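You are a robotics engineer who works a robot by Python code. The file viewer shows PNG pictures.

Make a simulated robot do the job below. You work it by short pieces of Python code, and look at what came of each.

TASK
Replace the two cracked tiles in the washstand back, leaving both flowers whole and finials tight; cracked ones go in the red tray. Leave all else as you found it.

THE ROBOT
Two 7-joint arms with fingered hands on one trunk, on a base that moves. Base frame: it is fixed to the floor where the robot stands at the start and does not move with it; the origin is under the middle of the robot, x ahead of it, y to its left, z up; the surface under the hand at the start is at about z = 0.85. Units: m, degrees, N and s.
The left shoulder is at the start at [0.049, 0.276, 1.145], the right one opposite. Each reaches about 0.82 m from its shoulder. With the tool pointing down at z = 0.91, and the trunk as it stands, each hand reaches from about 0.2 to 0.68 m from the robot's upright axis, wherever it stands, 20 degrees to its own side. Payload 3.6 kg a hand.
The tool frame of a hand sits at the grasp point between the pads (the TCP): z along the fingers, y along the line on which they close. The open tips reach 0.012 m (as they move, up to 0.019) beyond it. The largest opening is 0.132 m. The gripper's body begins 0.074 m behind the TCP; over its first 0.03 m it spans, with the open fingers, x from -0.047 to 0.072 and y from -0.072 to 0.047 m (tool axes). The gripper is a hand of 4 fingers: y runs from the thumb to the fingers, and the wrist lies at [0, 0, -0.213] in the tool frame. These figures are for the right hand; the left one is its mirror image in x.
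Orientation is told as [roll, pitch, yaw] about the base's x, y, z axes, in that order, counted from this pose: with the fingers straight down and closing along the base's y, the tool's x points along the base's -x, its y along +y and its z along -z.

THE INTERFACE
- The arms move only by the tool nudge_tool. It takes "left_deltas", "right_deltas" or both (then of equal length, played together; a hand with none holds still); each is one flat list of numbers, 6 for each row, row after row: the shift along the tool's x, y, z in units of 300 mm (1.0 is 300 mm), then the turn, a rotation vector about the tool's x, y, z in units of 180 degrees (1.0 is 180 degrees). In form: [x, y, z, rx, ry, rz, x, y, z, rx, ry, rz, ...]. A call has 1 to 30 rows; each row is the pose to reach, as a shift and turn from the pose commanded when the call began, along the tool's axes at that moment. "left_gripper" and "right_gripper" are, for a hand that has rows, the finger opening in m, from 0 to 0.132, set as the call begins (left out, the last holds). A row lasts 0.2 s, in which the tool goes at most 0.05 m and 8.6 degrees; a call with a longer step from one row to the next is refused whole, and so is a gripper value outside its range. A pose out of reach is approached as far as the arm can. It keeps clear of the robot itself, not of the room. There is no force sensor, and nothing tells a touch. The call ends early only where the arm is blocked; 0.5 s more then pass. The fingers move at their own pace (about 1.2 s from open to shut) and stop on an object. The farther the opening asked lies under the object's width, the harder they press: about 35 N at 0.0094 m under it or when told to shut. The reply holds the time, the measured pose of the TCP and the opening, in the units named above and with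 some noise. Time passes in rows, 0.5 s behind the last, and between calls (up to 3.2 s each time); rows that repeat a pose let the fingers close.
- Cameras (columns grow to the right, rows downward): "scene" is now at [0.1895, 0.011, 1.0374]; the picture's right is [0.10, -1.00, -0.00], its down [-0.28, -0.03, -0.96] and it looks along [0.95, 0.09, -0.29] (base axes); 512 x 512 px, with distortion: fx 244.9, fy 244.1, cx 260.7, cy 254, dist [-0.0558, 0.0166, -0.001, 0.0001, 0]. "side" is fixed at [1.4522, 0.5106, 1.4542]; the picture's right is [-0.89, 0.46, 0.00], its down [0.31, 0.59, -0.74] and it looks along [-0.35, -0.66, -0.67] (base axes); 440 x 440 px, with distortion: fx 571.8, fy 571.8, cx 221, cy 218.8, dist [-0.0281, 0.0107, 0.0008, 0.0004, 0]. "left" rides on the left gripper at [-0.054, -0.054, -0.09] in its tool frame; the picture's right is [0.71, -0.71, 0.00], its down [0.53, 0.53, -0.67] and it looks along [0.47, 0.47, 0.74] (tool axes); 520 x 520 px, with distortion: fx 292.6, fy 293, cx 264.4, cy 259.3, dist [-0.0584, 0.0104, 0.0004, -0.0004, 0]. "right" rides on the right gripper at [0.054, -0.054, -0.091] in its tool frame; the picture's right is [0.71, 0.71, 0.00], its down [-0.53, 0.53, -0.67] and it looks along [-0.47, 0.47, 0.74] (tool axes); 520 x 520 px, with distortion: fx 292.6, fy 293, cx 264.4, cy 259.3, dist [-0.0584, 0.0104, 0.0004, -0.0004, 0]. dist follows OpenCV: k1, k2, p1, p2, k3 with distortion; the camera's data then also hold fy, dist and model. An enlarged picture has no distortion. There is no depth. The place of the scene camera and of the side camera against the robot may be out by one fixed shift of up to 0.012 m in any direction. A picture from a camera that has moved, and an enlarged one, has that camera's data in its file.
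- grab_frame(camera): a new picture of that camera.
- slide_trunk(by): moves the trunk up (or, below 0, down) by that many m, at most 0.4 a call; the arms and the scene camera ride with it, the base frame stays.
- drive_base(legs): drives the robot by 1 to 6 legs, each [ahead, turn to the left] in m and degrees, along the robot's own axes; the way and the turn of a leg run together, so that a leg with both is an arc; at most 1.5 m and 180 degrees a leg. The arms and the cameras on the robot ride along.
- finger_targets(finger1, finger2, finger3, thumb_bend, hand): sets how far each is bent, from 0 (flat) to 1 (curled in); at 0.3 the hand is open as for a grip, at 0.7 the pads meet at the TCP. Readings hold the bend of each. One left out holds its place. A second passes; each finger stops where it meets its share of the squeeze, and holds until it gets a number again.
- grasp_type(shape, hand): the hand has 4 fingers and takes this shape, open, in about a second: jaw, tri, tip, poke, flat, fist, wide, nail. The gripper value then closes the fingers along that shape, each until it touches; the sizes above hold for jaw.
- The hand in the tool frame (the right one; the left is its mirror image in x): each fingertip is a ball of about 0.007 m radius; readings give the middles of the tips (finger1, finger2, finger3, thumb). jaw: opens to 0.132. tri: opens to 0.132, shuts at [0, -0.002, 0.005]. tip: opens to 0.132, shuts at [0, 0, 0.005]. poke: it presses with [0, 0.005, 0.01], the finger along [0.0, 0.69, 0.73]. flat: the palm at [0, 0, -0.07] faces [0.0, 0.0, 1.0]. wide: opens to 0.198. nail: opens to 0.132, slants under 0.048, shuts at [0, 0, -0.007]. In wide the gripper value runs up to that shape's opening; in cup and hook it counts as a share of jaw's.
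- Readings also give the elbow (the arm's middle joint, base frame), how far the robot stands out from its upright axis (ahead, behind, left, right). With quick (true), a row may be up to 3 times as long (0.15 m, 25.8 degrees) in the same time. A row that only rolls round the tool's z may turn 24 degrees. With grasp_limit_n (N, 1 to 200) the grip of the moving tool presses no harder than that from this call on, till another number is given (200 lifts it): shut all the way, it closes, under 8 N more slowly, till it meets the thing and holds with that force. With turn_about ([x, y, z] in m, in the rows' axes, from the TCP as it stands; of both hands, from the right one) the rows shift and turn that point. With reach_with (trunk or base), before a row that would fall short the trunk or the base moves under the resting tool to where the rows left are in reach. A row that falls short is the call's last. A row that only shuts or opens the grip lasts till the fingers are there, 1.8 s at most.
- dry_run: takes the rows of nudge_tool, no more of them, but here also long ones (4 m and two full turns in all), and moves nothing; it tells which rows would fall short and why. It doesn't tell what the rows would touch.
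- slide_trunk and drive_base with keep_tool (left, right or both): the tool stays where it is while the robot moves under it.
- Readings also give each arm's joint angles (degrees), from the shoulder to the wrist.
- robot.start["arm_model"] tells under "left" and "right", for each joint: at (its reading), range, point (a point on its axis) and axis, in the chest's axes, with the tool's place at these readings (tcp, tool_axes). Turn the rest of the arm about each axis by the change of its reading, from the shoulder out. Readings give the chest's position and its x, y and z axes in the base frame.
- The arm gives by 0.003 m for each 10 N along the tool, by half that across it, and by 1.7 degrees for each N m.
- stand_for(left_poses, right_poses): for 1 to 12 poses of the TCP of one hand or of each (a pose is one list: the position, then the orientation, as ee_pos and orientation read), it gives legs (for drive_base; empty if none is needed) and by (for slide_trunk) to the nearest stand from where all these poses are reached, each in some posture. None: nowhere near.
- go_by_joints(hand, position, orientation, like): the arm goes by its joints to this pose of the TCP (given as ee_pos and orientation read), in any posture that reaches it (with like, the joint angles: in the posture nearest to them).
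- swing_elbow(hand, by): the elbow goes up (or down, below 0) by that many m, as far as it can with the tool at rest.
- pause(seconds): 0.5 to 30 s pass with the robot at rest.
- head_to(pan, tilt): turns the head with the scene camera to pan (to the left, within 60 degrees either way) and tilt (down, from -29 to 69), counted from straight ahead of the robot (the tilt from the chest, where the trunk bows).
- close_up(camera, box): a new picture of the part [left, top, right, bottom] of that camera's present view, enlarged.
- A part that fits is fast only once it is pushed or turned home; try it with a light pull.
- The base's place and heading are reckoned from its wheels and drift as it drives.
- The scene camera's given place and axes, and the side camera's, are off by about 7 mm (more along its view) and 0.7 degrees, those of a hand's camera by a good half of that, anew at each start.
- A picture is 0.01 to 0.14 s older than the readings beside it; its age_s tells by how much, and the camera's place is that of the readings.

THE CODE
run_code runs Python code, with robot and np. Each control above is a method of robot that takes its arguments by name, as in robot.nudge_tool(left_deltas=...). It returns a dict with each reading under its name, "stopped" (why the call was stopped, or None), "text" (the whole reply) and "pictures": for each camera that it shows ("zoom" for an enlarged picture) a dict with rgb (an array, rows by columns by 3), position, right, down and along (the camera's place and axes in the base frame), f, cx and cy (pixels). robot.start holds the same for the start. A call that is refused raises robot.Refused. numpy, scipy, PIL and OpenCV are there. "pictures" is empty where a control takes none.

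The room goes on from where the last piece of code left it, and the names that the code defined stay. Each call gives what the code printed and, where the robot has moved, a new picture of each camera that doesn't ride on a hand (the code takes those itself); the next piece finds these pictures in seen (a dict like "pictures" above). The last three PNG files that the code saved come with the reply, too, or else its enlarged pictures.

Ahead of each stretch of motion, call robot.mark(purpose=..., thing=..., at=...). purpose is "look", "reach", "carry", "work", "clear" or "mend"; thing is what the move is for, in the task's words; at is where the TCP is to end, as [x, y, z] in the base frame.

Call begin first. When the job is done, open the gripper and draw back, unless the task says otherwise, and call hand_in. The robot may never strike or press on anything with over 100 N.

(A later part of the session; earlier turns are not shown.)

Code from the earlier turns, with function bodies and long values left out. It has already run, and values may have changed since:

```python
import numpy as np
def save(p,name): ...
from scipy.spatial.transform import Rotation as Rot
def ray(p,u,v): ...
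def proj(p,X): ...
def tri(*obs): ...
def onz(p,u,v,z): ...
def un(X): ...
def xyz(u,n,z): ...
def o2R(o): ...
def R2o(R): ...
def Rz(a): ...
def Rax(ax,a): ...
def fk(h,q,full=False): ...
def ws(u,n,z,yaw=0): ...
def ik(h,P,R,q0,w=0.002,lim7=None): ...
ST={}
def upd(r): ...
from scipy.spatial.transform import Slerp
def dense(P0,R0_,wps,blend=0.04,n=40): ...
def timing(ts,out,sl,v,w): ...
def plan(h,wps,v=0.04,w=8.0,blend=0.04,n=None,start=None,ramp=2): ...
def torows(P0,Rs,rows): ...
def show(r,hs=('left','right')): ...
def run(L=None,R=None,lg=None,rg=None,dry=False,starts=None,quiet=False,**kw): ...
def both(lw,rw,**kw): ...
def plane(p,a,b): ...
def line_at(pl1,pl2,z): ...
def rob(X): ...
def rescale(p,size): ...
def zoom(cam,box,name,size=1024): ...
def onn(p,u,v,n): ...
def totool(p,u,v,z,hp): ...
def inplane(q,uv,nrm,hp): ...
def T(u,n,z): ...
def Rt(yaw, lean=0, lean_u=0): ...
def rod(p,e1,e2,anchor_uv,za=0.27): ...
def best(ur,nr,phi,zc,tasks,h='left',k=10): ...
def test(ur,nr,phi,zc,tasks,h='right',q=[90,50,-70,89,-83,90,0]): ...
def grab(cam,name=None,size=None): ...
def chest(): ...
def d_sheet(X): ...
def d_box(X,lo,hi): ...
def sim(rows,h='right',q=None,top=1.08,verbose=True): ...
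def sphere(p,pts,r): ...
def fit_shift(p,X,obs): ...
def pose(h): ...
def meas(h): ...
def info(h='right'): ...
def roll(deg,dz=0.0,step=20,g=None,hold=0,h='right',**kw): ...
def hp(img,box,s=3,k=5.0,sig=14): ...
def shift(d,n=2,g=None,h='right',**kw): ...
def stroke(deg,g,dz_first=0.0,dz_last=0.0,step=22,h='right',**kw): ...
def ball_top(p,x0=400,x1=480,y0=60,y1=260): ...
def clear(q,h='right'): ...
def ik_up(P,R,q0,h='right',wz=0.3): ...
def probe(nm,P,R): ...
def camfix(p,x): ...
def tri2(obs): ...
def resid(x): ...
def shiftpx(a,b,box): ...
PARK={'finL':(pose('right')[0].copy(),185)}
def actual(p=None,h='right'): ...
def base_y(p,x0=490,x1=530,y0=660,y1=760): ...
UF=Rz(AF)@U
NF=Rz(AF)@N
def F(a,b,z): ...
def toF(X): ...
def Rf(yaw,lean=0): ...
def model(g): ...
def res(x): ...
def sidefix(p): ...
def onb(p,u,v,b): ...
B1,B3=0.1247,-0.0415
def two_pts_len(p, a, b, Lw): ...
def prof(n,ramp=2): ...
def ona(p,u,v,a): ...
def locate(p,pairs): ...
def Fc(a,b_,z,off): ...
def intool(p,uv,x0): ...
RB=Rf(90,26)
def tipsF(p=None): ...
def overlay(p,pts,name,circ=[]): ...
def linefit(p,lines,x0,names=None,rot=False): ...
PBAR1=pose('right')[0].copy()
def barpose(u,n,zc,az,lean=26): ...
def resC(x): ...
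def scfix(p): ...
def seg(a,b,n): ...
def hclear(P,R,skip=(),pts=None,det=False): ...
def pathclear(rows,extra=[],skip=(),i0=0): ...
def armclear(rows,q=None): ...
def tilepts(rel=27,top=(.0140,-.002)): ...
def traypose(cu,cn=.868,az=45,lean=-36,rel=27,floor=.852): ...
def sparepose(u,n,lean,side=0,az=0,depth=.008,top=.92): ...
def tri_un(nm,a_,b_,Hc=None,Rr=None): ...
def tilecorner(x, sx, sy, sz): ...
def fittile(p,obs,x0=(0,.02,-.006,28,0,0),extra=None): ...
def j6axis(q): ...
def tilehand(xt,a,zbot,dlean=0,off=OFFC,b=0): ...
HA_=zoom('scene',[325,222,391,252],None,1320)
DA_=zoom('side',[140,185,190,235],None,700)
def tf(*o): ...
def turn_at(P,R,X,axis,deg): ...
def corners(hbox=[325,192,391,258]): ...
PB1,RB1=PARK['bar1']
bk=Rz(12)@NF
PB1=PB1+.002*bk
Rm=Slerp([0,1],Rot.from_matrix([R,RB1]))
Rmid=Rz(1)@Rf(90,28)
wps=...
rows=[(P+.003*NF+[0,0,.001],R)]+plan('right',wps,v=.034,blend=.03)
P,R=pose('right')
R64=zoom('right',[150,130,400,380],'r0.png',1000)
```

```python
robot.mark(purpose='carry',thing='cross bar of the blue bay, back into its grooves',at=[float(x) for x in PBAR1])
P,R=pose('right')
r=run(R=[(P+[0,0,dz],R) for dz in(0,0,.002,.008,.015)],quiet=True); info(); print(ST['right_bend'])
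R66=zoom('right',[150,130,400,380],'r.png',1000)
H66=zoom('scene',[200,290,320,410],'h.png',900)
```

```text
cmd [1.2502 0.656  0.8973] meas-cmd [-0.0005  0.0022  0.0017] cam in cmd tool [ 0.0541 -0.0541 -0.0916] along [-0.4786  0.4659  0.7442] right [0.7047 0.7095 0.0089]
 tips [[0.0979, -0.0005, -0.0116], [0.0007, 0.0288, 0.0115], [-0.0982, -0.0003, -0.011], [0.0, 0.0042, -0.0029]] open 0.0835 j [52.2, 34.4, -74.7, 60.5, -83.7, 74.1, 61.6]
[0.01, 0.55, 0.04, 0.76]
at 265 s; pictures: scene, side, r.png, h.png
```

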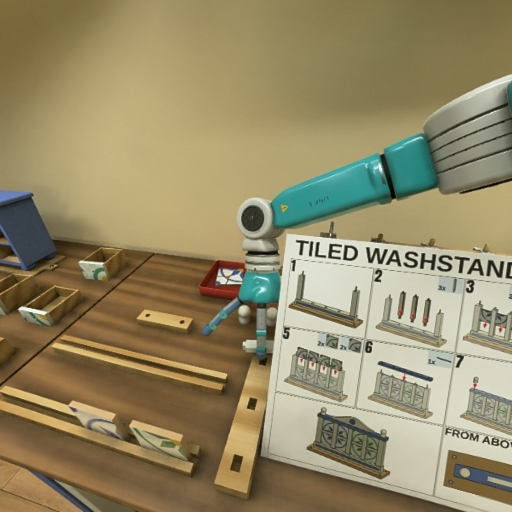

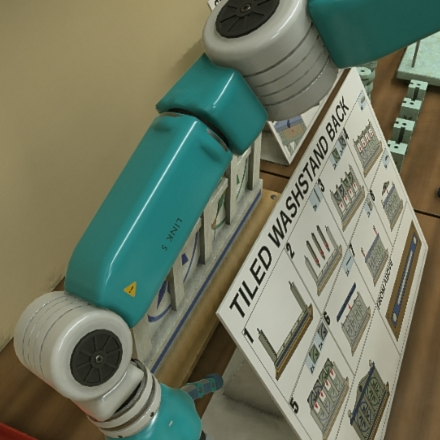

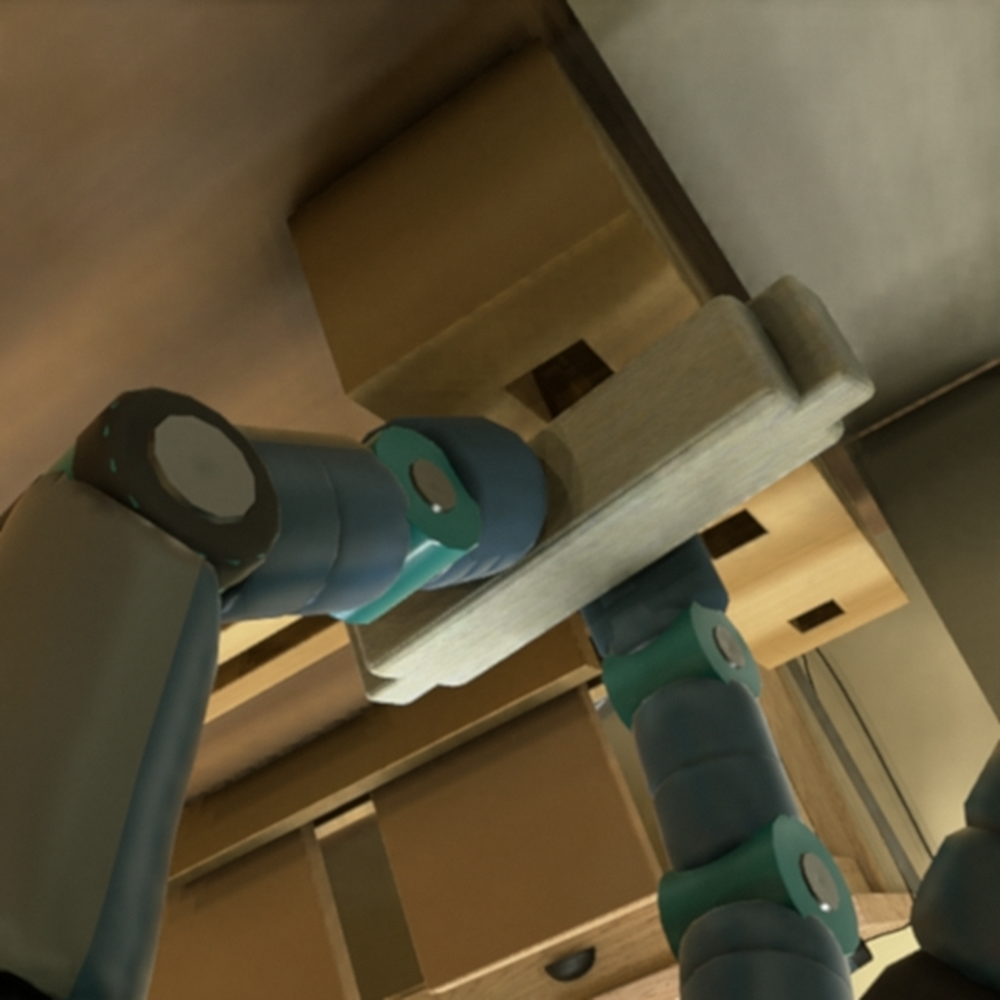

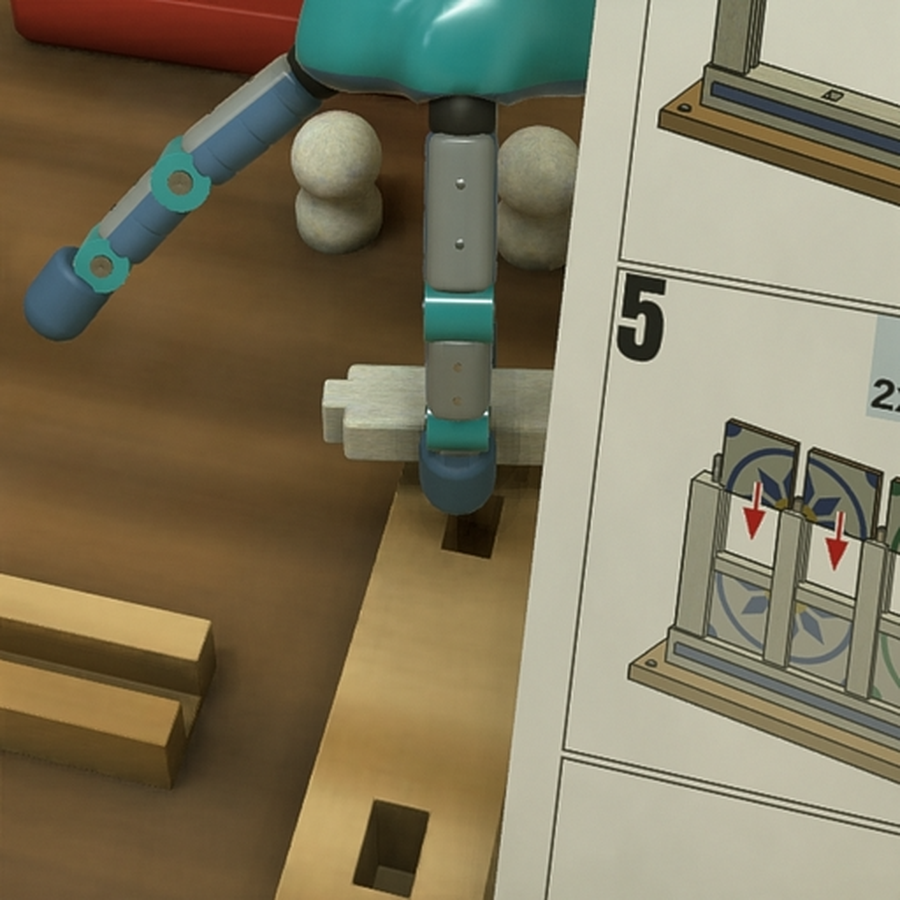

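```python
PBH=F(.1275,.0163,1.0615)
wps=[(T(1.285,.69,.95),RB1),(T(1.30,.76,1.115),RB1),(F(.126,.0163,1.128),RB),(PBH,RB)]
rows=plan('right',wps,v=.03,blend=.028)
print(len(rows),armclear(rows),pathclear(rows[:-3],skip=('munt','bar'))); print([toF(p_).round(3).tolist() for p_,_ in rows[-7:]])
r=run(R=rows); info()
R67=zoom('right',[150,130,400,380],'r.png',1000)
Hc,Dl,Dr=corners()
```

```text
19 ((0.031, 0), np.float64(0.0), array([ 54.,  67., -66.,  75., -71.,  87.,  59.])) {'finR': (0.03, 0), 'frame': (0.022, 6), 'wall': (0.021, 15)}
[[0.213, -0.001, 1.122], [0.185, 0.005, 1.124], [0.157, 0.01, 1.126], [0.131, 0.015, 1.118], [0.127, 0.016, 1.09], [0.127, 0.016, 1.071], [0.128, 0.016, 1.062]]
t 269.4 stopped None
right unz [1.1115 0.7933 1.0629] ori [25.9  0.1 39. ] open 0.0835 fingers bend [0.01, 0.55, 0.04, 0.76] q [53.7, 68.1, -65.6, 76.2, -70.7, 86.6, 59.4]
 cmd [1.1123 0.7946 1.0615] meas-cmd [-0.0008 -0.0013  0.0014] cam in cmd tool [ 0.0547 -0.0525 -0.089 ] along [-0.4748  0.4698  0.7442] right [0.7049 0.7092 0.002 ]
 tips [[0.0979, -0.0005, -0.0116], [0.0007, 0.0288, 0.0115], [-0.0982, -0.0003, -0.011], [0.0, 0.0042, -0.0029]] open 0.0835 j [53.7, 68.1, -65.6, 76.2, -70.7, 86.6, 59.4]
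at 269 s; pictures: scene, side, r.png, h.png, s.png
```

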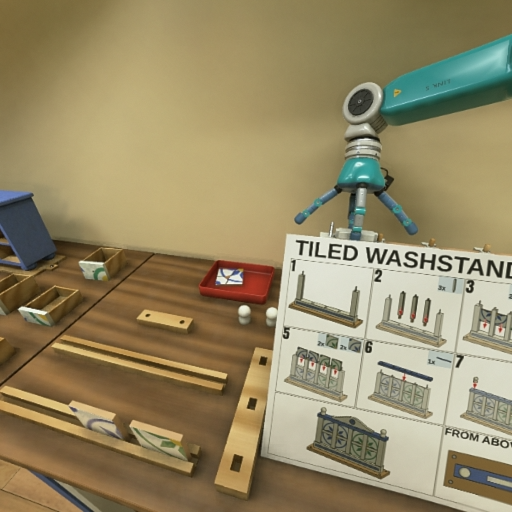

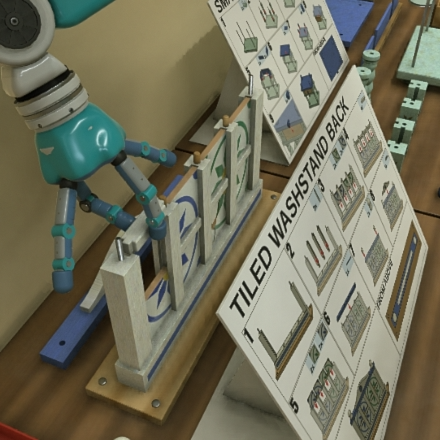

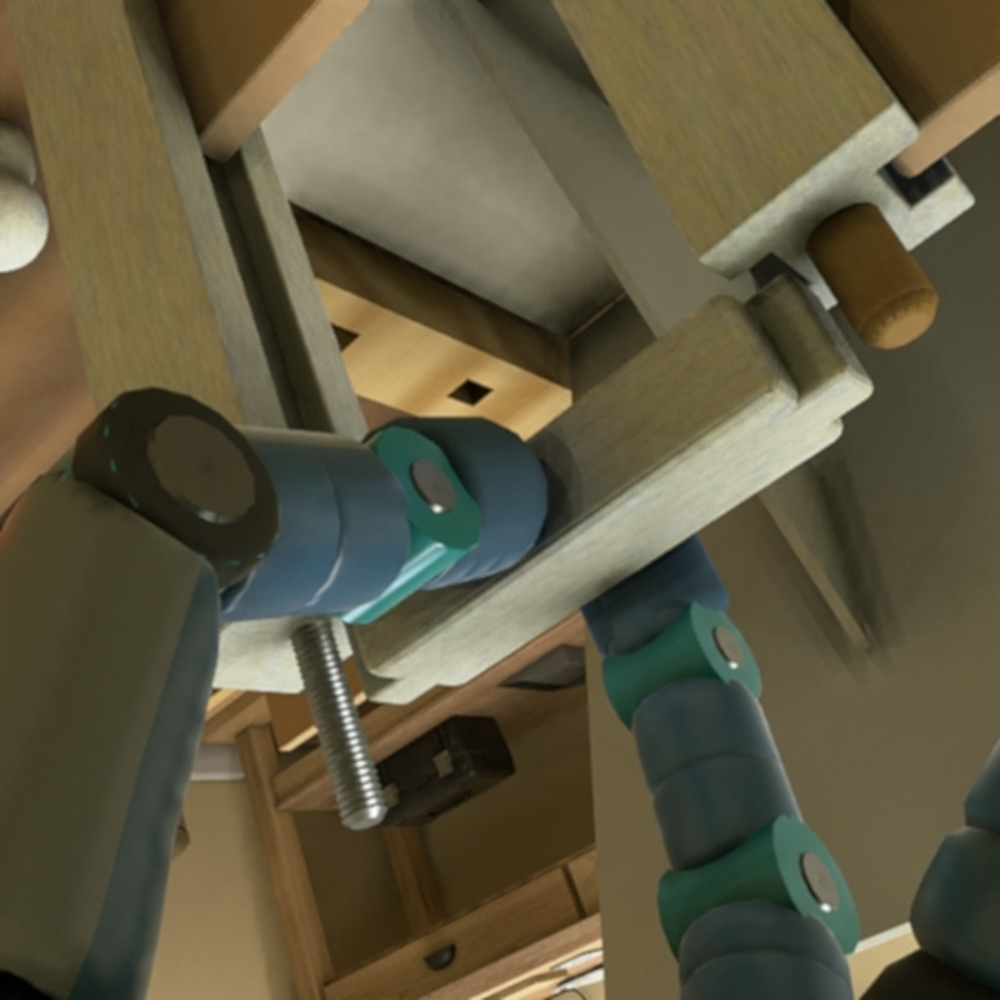

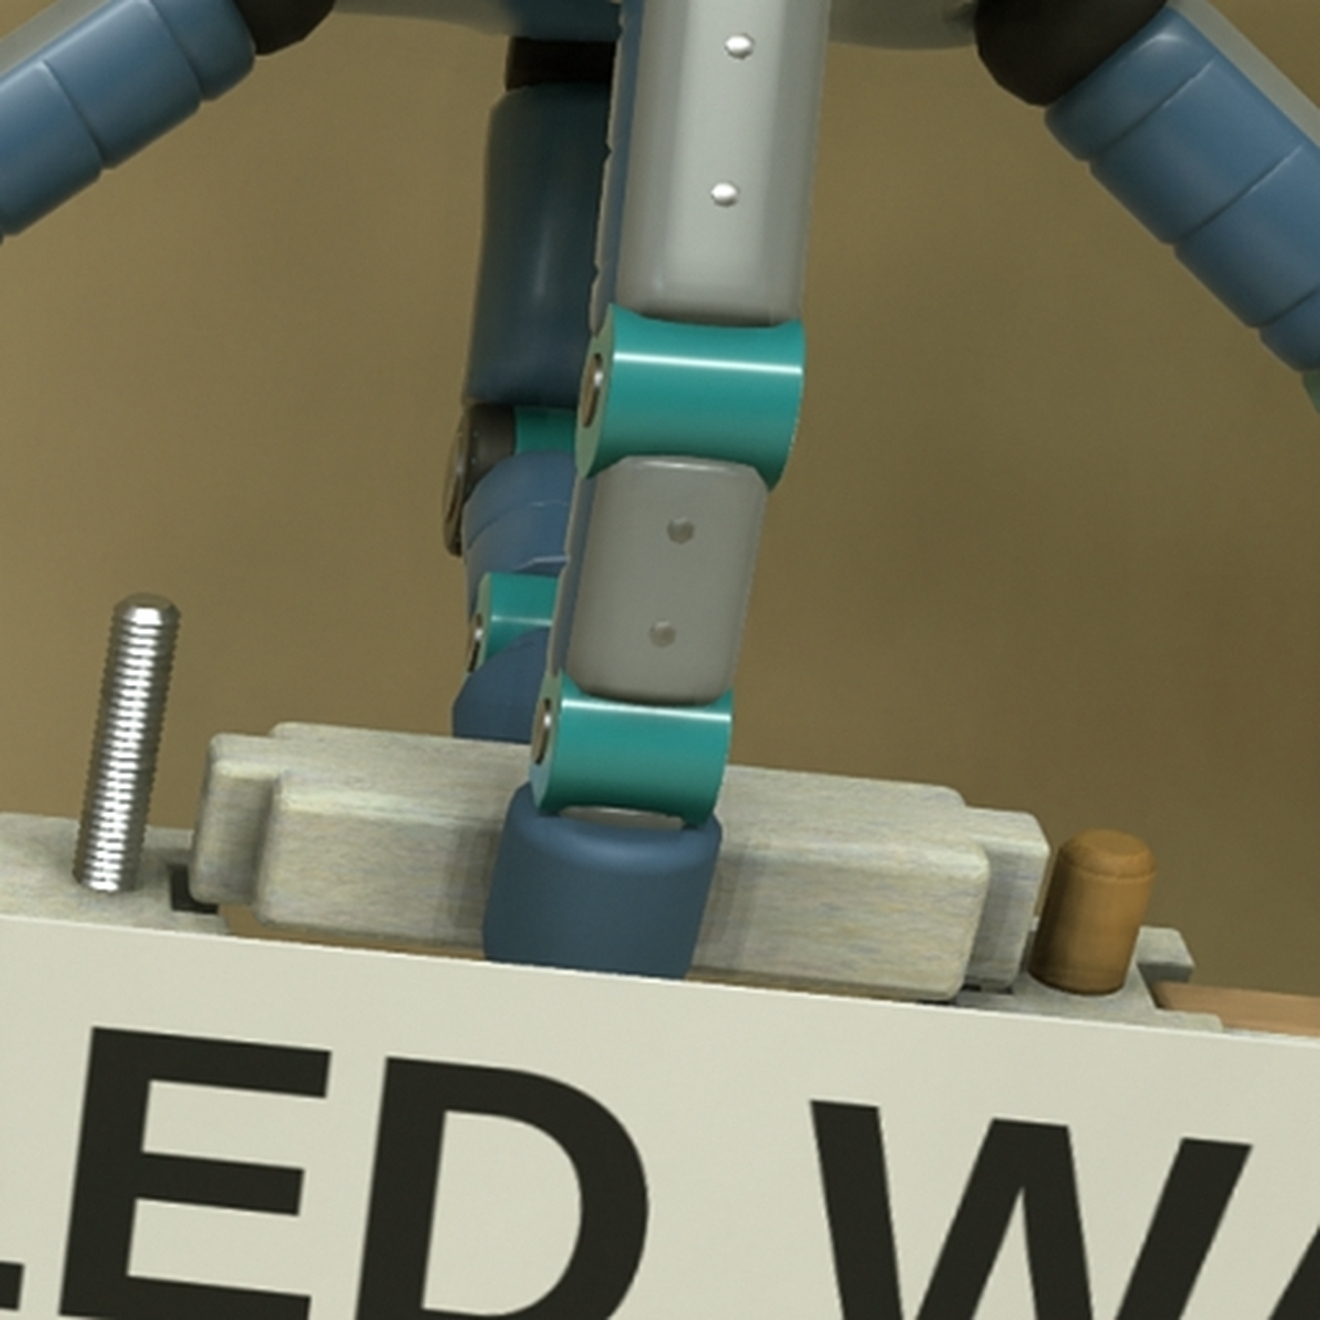

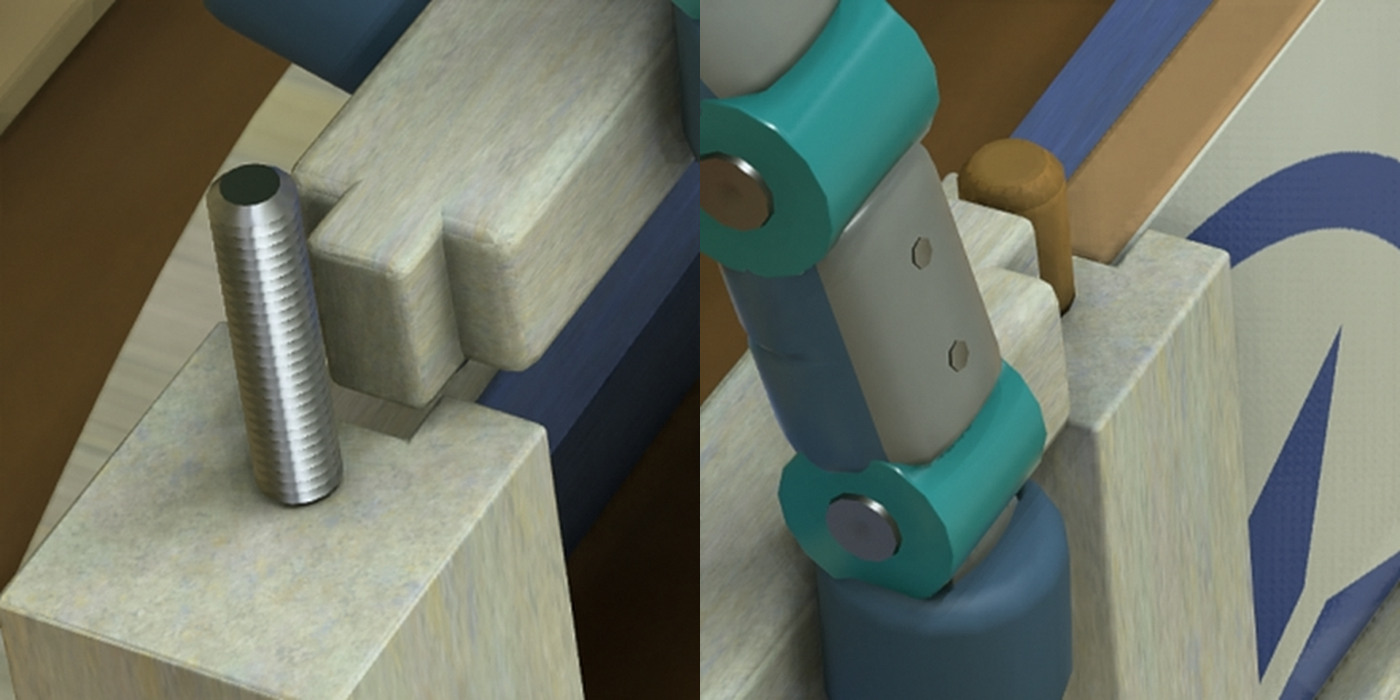

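```python
for nm,o in [('L tongue bot front',((Hc,192,899),(Dl,420,411))),('L groove',((Hc,171,909),(Dl,411,440))),('L tongue top front',((Hc,212,768),(Dl,396,275))),('L tongue top back',((Hc,211,733),(Dl,309,238))),
             ('L body top front',((Hc,281,797),(Dl,505,247))),('L body bot front',((Hc,258,920),(Dl,527,374))),('L body top back',((Hc,272,722),(Dl,290,172))),
             ('R tongue top front',((Hc,1049,848),(Dr,332,221))),('R body top front',((Hc,989,846),(Dr,353,281))),('munt front right',((Hc,1221,1017),(Dr,530,254))),('peg top',((Hc,1111,848),(Dr,311,161)))]:
    X,e=tf(*o); print(f'{nm:20s}',X.round(4),e)
X,e=tf((scfix(HA_),1224,777),(sidefix(DA_),519,254)); print('munt front right before',X.round(4))
```

```text
L tongue bot front   [ 0.1592 -0.0055  1.0579] 0.0001
L groove             [ 0.1609 -0.0057  1.0567] 0.0001
L tongue top front   [ 0.1594 -0.0054  1.0708] 0.0001
L tongue top back    [0.1593 0.0012 1.0714] 0.0001
L body top front     [ 0.1538 -0.0105  1.0707] 0.0003
L body bot front     [ 0.1539 -0.0109  1.0589] 0.0003
L body top back      [0.1538 0.006  1.0709] 0.0
R tongue top front   [ 0.0901 -0.0061  1.0708] 0.0004
R body top front     [ 0.0965 -0.0112  1.0724] 0.0008
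munt front right     [ 0.0758 -0.0142  1.0599] 0.001
peg top              [ 0.0836 -0.0008  1.0692] 0.0001
munt front right before [ 0.0756 -0.0132  1.0595]
at 269 s; pictures: none, as the robot has not moved
```

```python
P,R=pose('right'); P1,R1=turn_at(P,R,F(.1247,-.002,1.064),[0,0,1],1.1); P1=P1+.0006*UF+.0015*NF
r=run(R=[(P1,R1)],quiet=True); info()
Hc,Dl,Dr=corners()
```

```text
cmd [1.1133 0.7961 1.0615] meas-cmd [-0.0019 -0.0006  0.0011] cam in cmd tool [ 0.0557 -0.0537 -0.0898] along [-0.4776  0.4706  0.7419] right [0.7041 0.7101 0.0028]
 tips [[0.0979, -0.0005, -0.0116], [0.0007, 0.0288, 0.0115], [-0.0982, -0.0003, -0.011], [0.0, 0.0042, -0.0029]] open 0.0835 j [54.1, 67.6, -65.7, 75.0, -70.9, 87.3, 58.0]
at 270 s; pictures: scene, side, h.png, s.png
```

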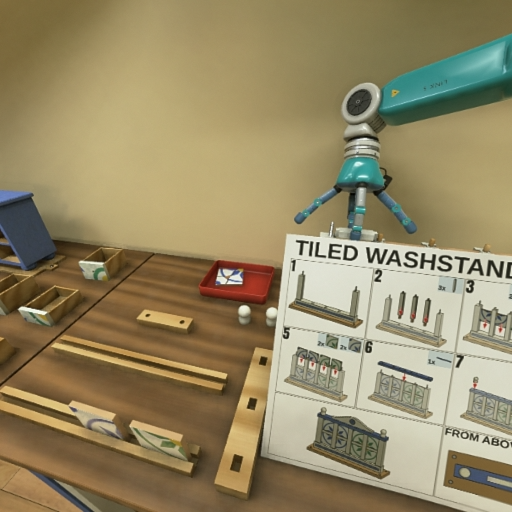

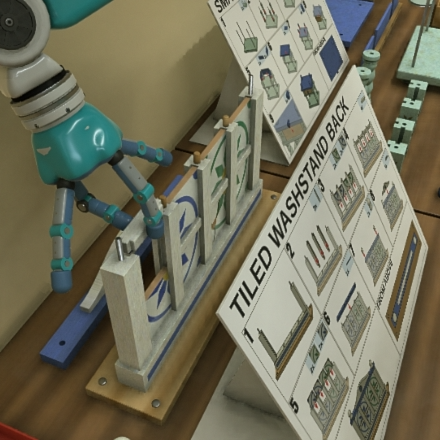

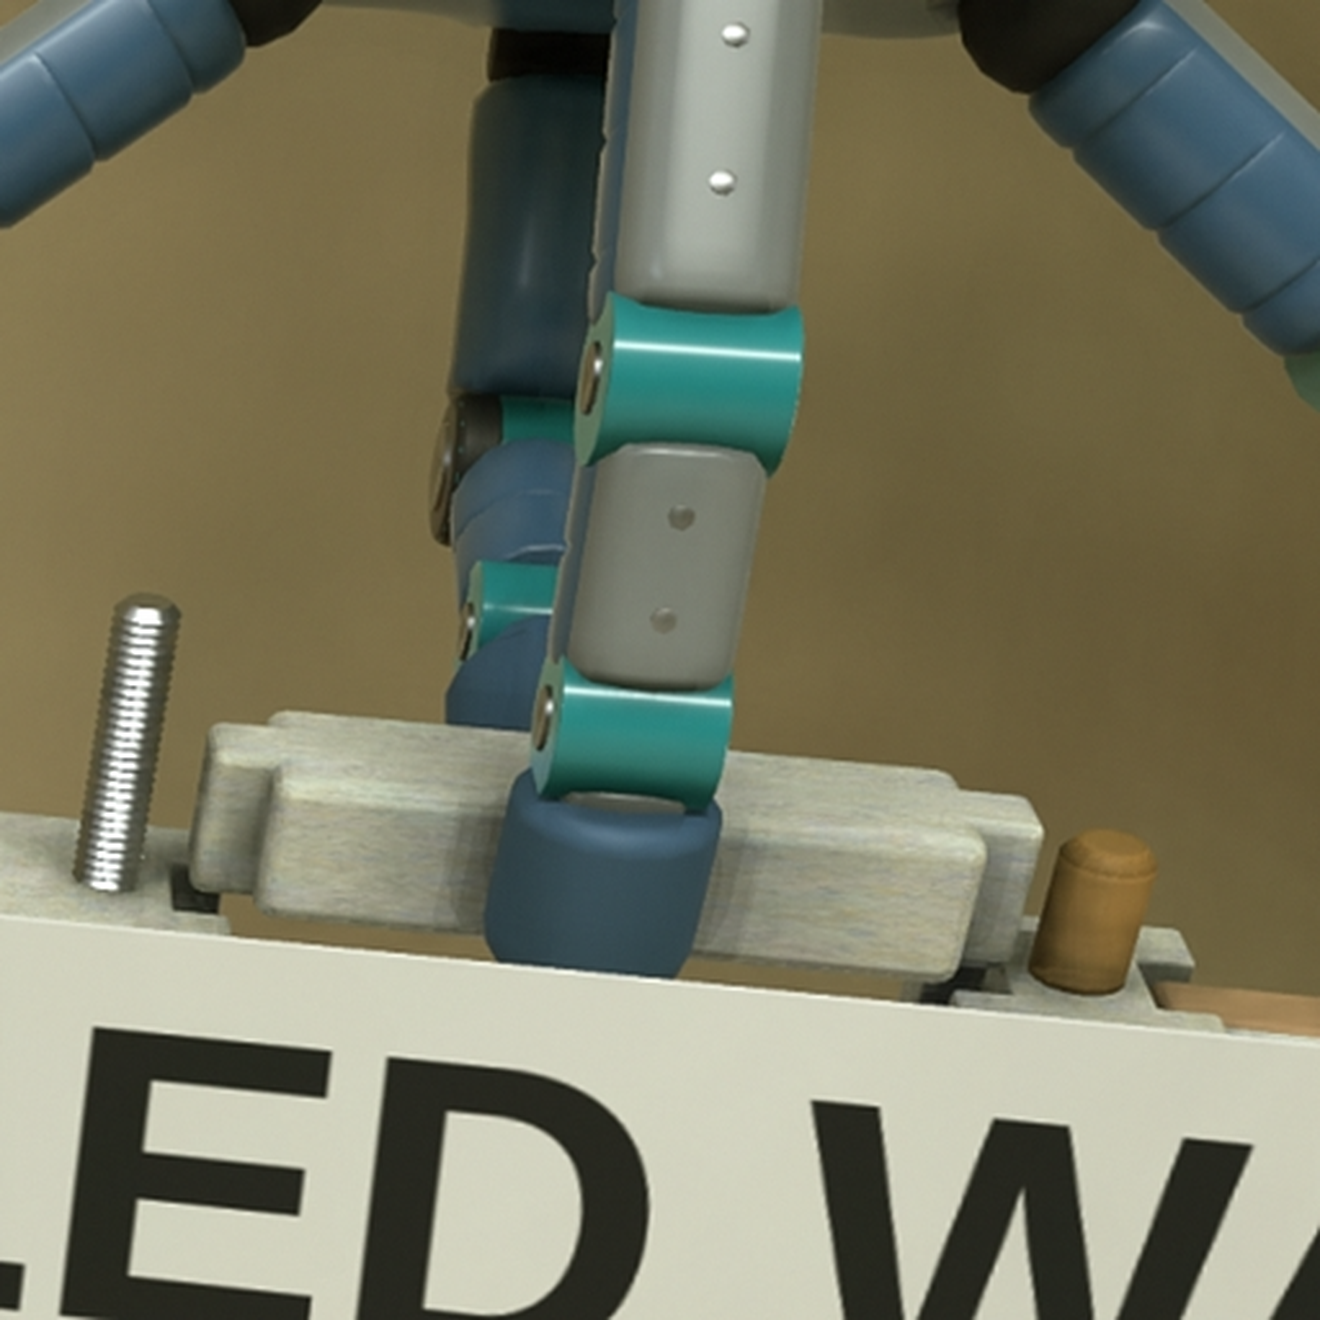

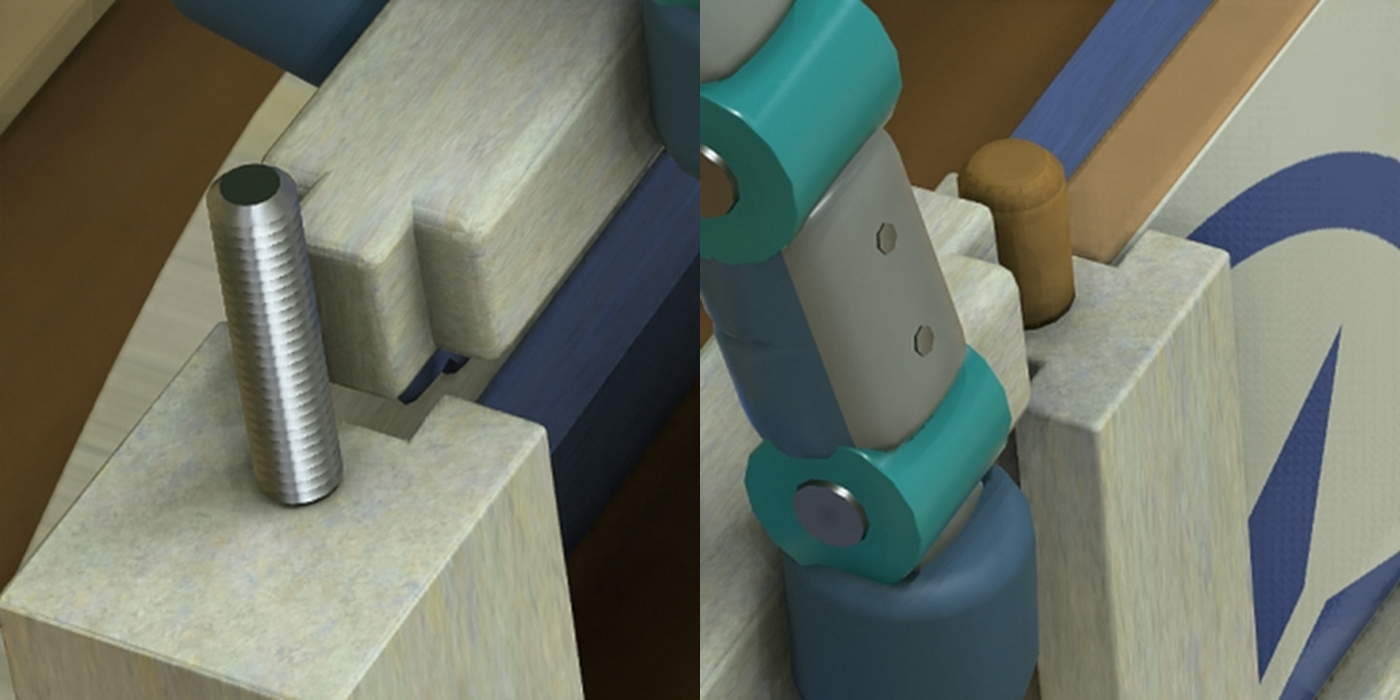

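```python
P,R=pose('right'); P=P-.0003*NF
r=run(R=[(P+[0,0,dz],R) for dz in(-.0008,-.002,-.004,-.006)],quiet=True); info()
Hc,Dl,Dr=corners(); R68=zoom('right',[150,130,400,380],'r.png',1000)
```

```text
cmd [1.1133 0.7958 1.0555] meas-cmd [-0.0037  0.0004  0.0008] cam in cmd tool [ 0.0565 -0.054  -0.0907] along [-0.4751  0.4713  0.743 ] right [0.7043 0.7099 0.0001]
 tips [[0.0979, -0.0005, -0.0116], [0.0007, 0.0288, 0.0115], [-0.0982, -0.0003, -0.011], [0.0, 0.0042, -0.0029]] open 0.0835 j [53.7, 67.2, -65.9, 74.4, -71.2, 86.9, 57.5]
at 271 s; pictures: scene, side, h.png, s.png, r.png
```

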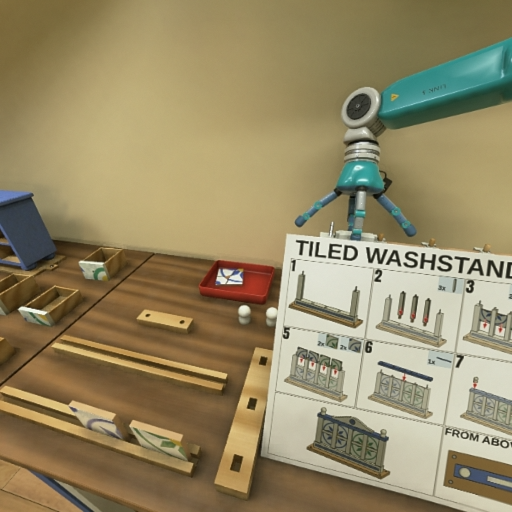

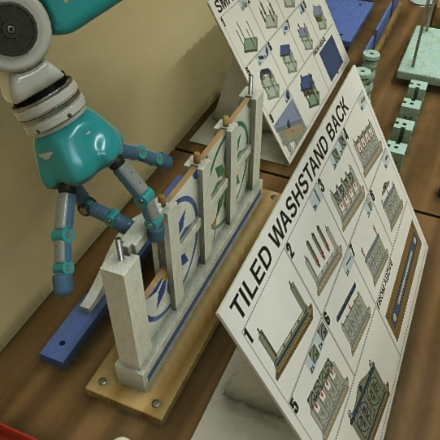

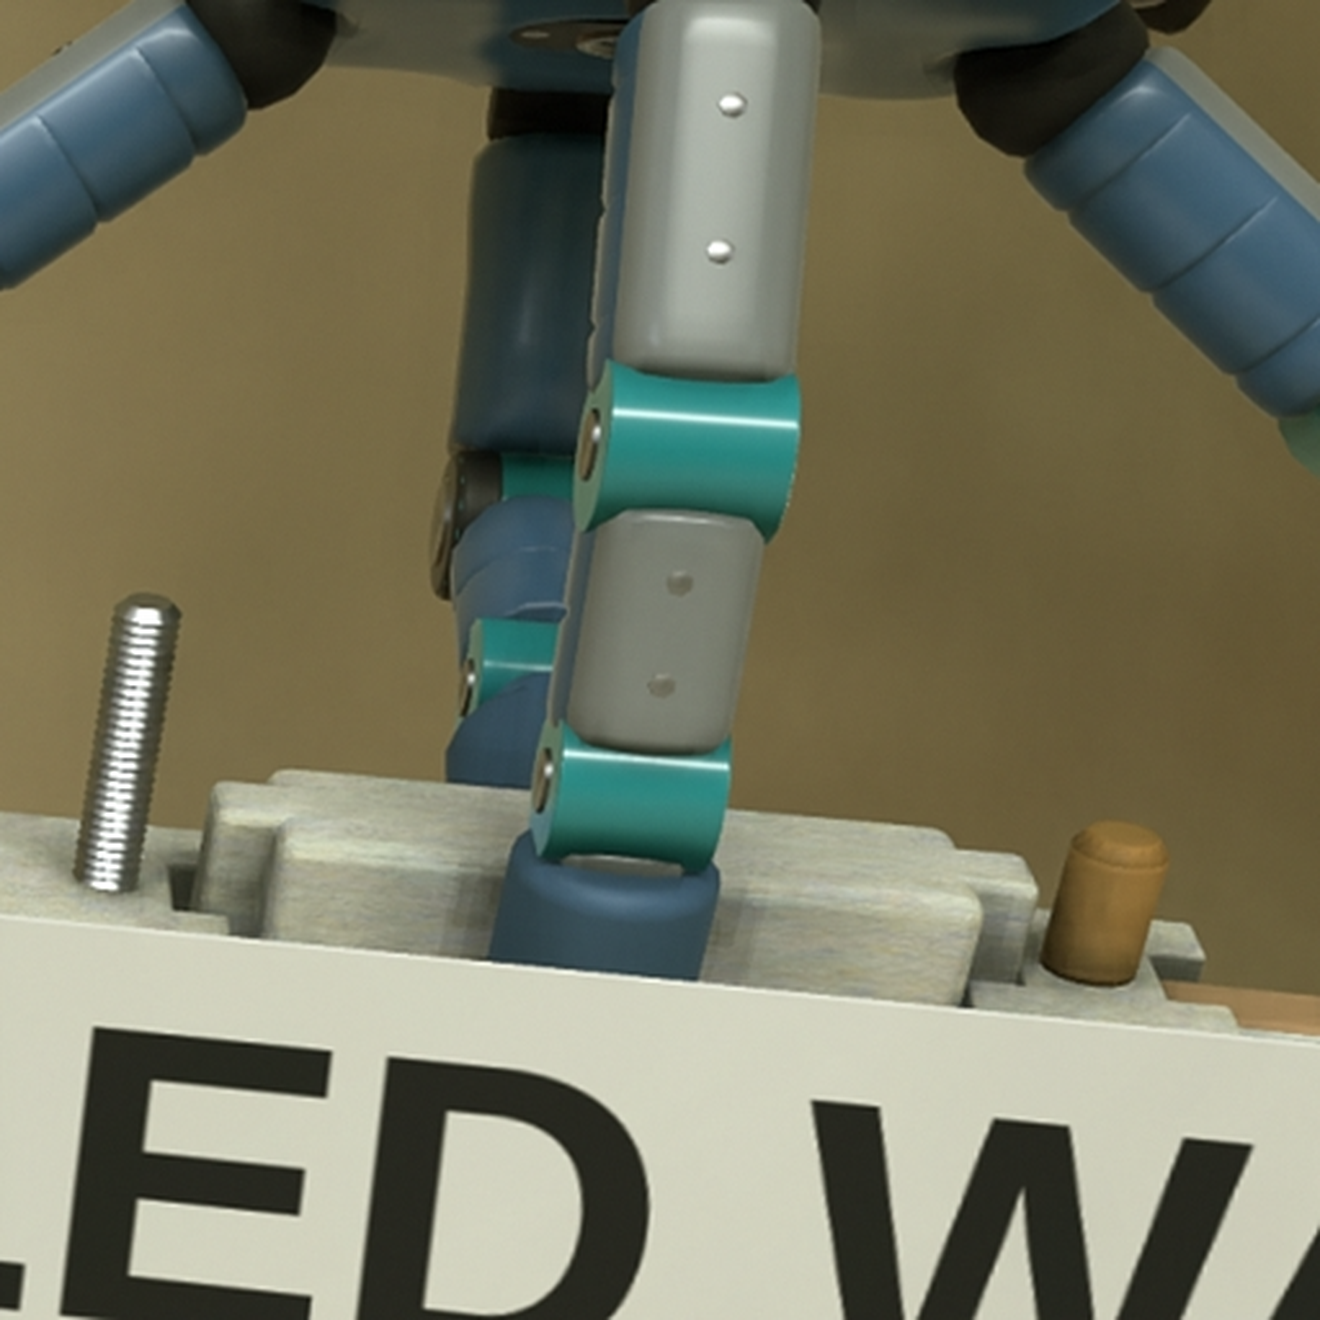

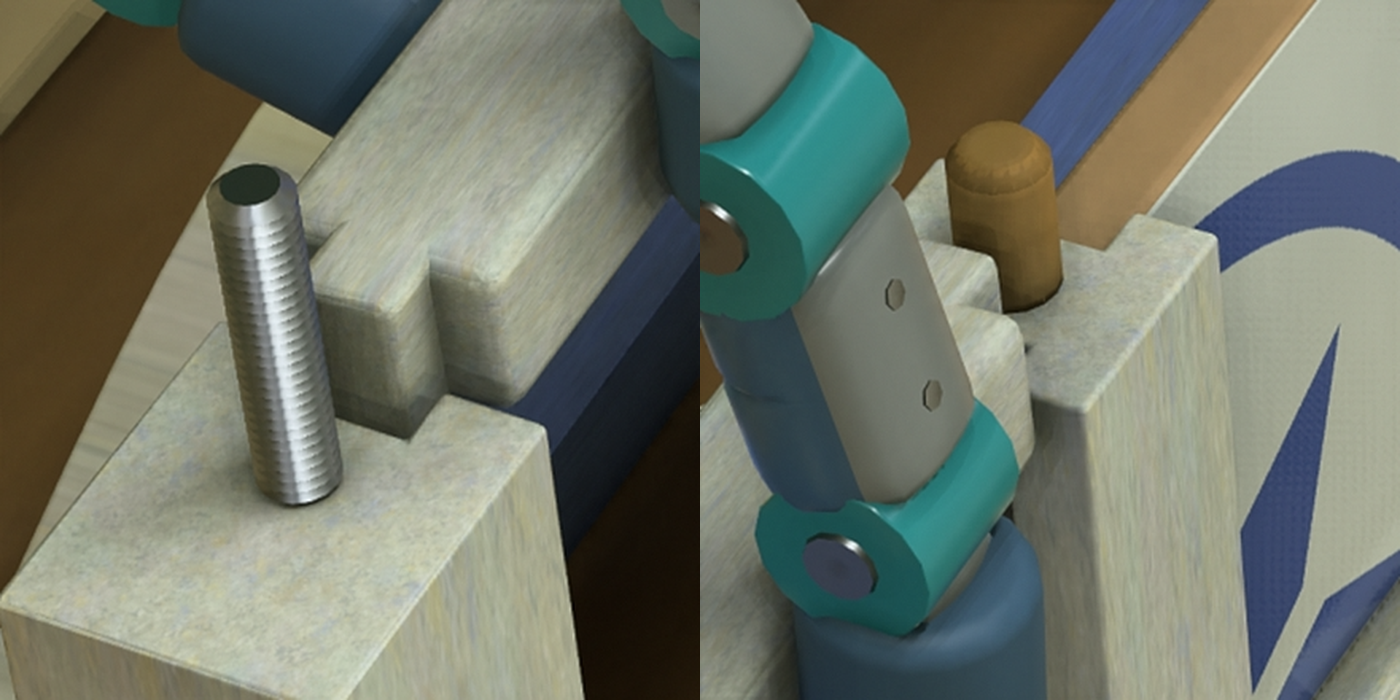

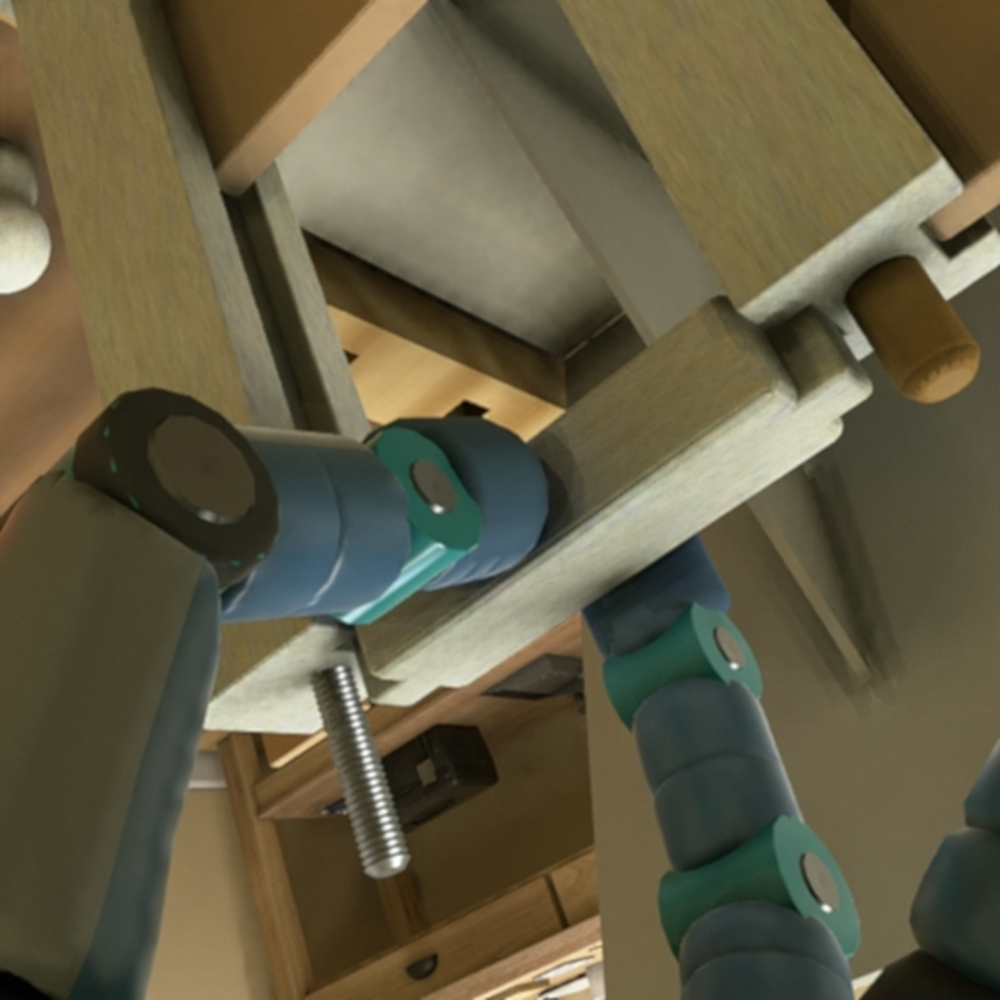

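```python
P,R=pose('right'); Pd=P+.0006*UF; Pd[2]=.9752
P1,R1=turn_at(Pd,R,F(.1247,0,.977),[0,0,1],-.6)
rows=plan('right',[(P+.0006*UF+[0,0,-.012],R),(P1,R1)],v=.014,blend=.01); rows=rows[:-1]+[(P1+[0,0,.001],R1),(P1,R1)]
r=run(R=rows); info()
R69=zoom('right',[150,130,400,380],'r0.png',1000)
D69=zoom('side',[90,220,220,350],'s.png',900)
```

```text
t 273.1 stopped None
right unz [1.1114 0.7961 0.9747] ori [25.6 -0.1 39.5] open 0.0835 fingers bend [0.01, 0.54, 0.04, 0.76] q [49.1, 59.2, -68.0, 64.1, -74.4, 80.8, 51.8]
 cmd [1.1137 0.7958 0.9752] meas-cmd [-0.0022  0.0003 -0.0005] cam in cmd tool [ 0.0558 -0.0541 -0.0908] along [-0.4752  0.467   0.7458] right [0.705  0.7093 0.0052]
 tips [[0.0979, -0.0005, -0.0116], [-0.0003, 0.0296, 0.0108], [-0.0982, -0.0003, -0.011], [0.0, 0.0042, -0.0029]] open 0.0835 j [49.1, 59.2, -68.0, 64.1, -74.4, 80.8, 51.8]
at 273 s; pictures: scene, side, r0.png, s.png
```

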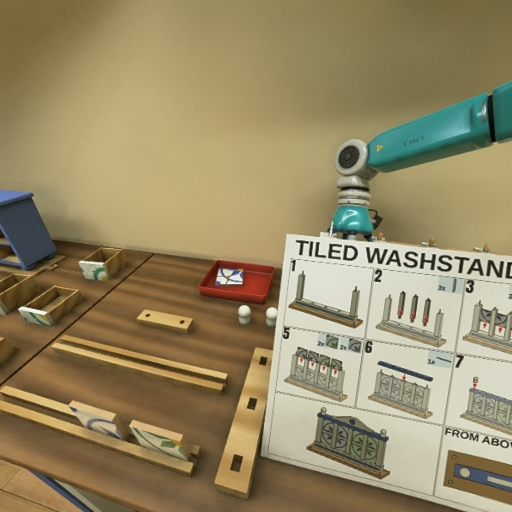

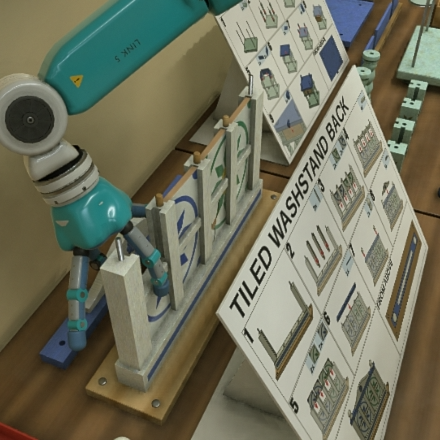

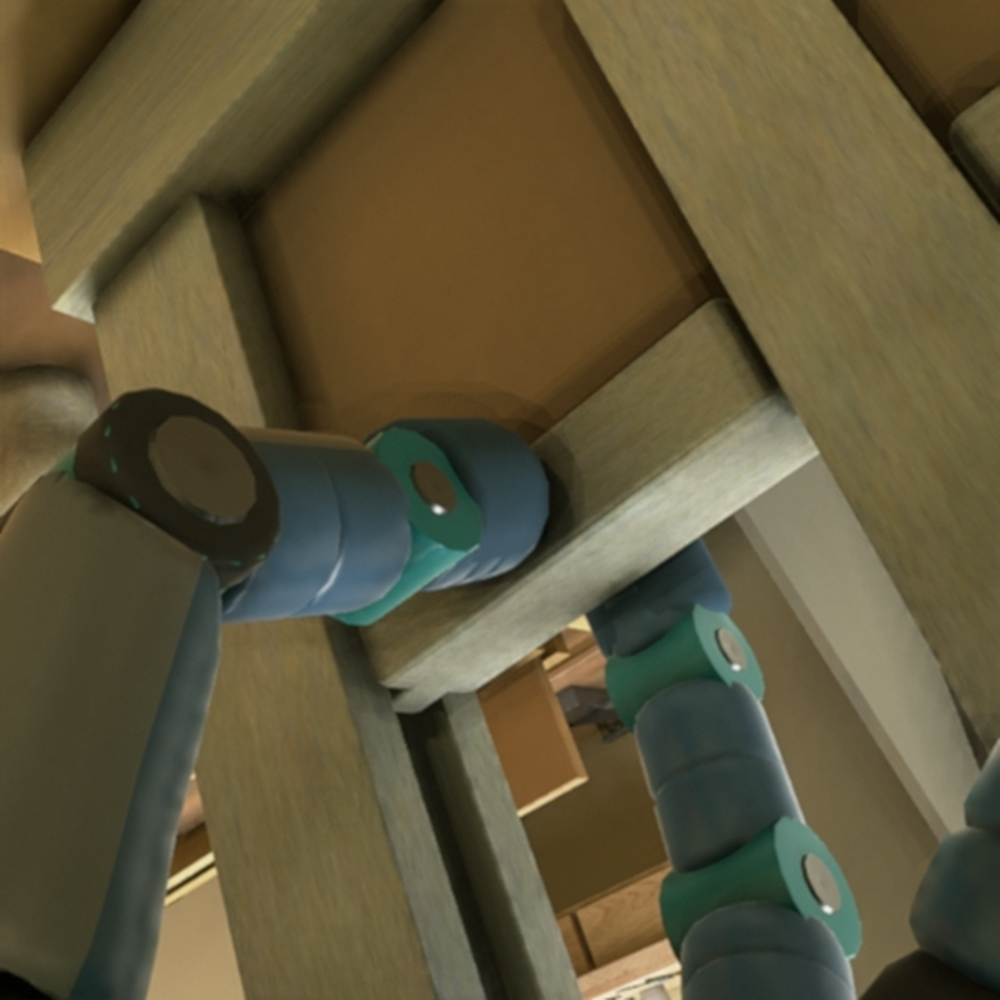

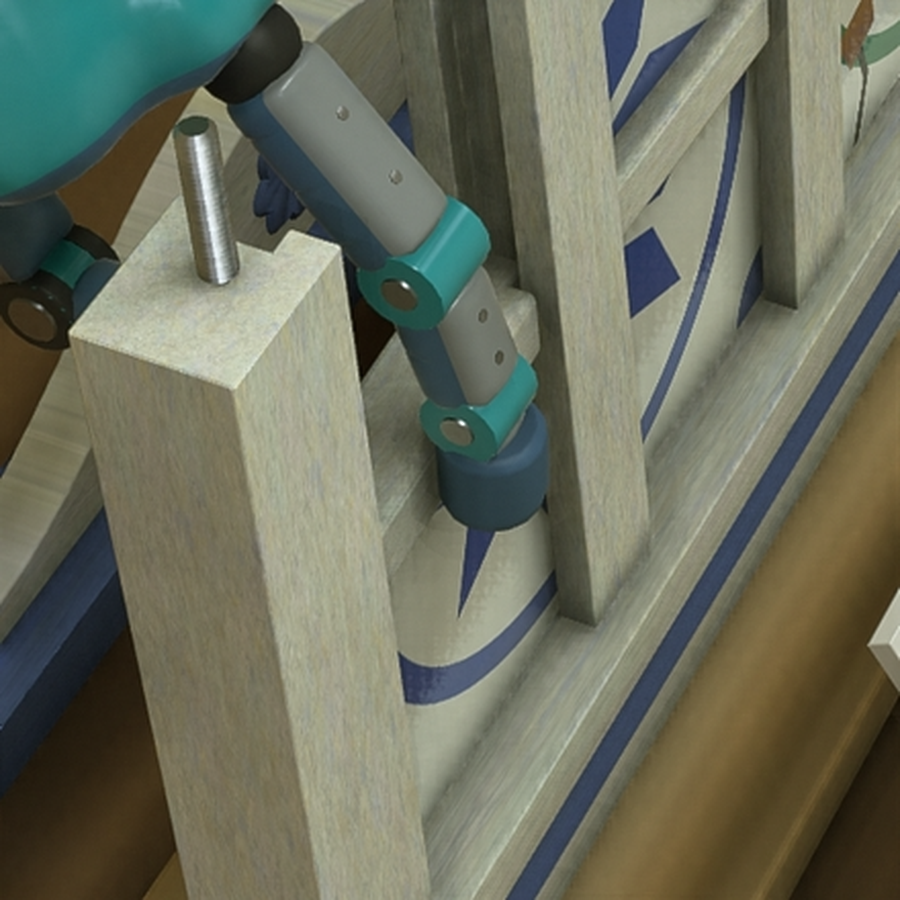

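```python
P,R=pose('right'); P1,R1=turn_at(P,R,F(.1247,0,.977),[0,0,1],-.5)
r=run(R=[(P1-.0013*NF,R1)],quiet=True)
robot.mark(purpose='clear',thing='cross bar of the blue bay',at=[float(x) for x in F(.11,.02,1.12)])
r=upd(robot.finger_targets(hand='right',finger2=0.45))
D70=zoom('side',[90,220,220,350],'s0.png',900)
P,R=pose('right')
rows=[(P+.003*NF+[0,0,.001],R)]+plan('right',[(P+.005*NF+[0,0,.01],R),(F(.127,.02,1.122),R)],v=.036,start=(P+.003*NF+[0,0,.001],R))
r=run(R=rows,quiet=True)
PU3=F(B3+.002,-.0012,1.0475); RU=Rf(135)
robot.mark(purpose='reach',thing='upper green tile of bay 3',at=[float(x) for x in PU3])
rows=plan('right',[(PU3+[0,0,.07],RU),(PU3+[0,0,.017],RU)],v=.03,blend=.03); print(len(rows)); sim(rows,top=1.056)
r=run(R=rows,rg=.042,grasp_limit_n=10); info()
Z71=zoom('right',[130,60,400,330],'r.png',1000)
H71=zoom('scene',[390,185,480,275],'h.png',900)
D71=zoom('side',[150,70,290,210],'s.png',1000)
```

```text
11
end q [ 39. 104. -70. 117. -91.  55.  25.] elbow [0.7347 0.6641 1.4416] {'reach': (-0.0, 10), 'ang': (-0.0, 10), 'jmargin': (23.17, 0), 'fore-wall': (0.025, 0), 'cam-wall': (0.032, 0)}
t 279.3 stopped None
right unz [0.9438 0.7747 1.0656] ori [-0.3 -0.1 83.7] open 0.0414 jaw bend [0.58, 0.57, 0.57, 0.58] q [34.5, 104.3, -65.7, 117.3, -90.4, 55.0, 25.1]
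 cmd [0.9455 0.7754 1.0645] meas-cmd [-0.0017 -0.0007  0.0011] cam in cmd tool [ 0.0545 -0.0504 -0.0916] along [-0.4772  0.4661  0.745 ] right [0.7015 0.7126 0.0036]
 tips [[0.0273, -0.0005, 0.005], [0.0003, 0.0275, 0.0057], [-0.0282, 0.0003, 0.0051], [-0.0005, -0.027, 0.0049]] open 0.0414 j [34.5, 104.3, -65.7, 117.3, -90.4, 55.0, 25.1]
at 279 s; pictures: scene, side, r.png, h.png, s.png
```

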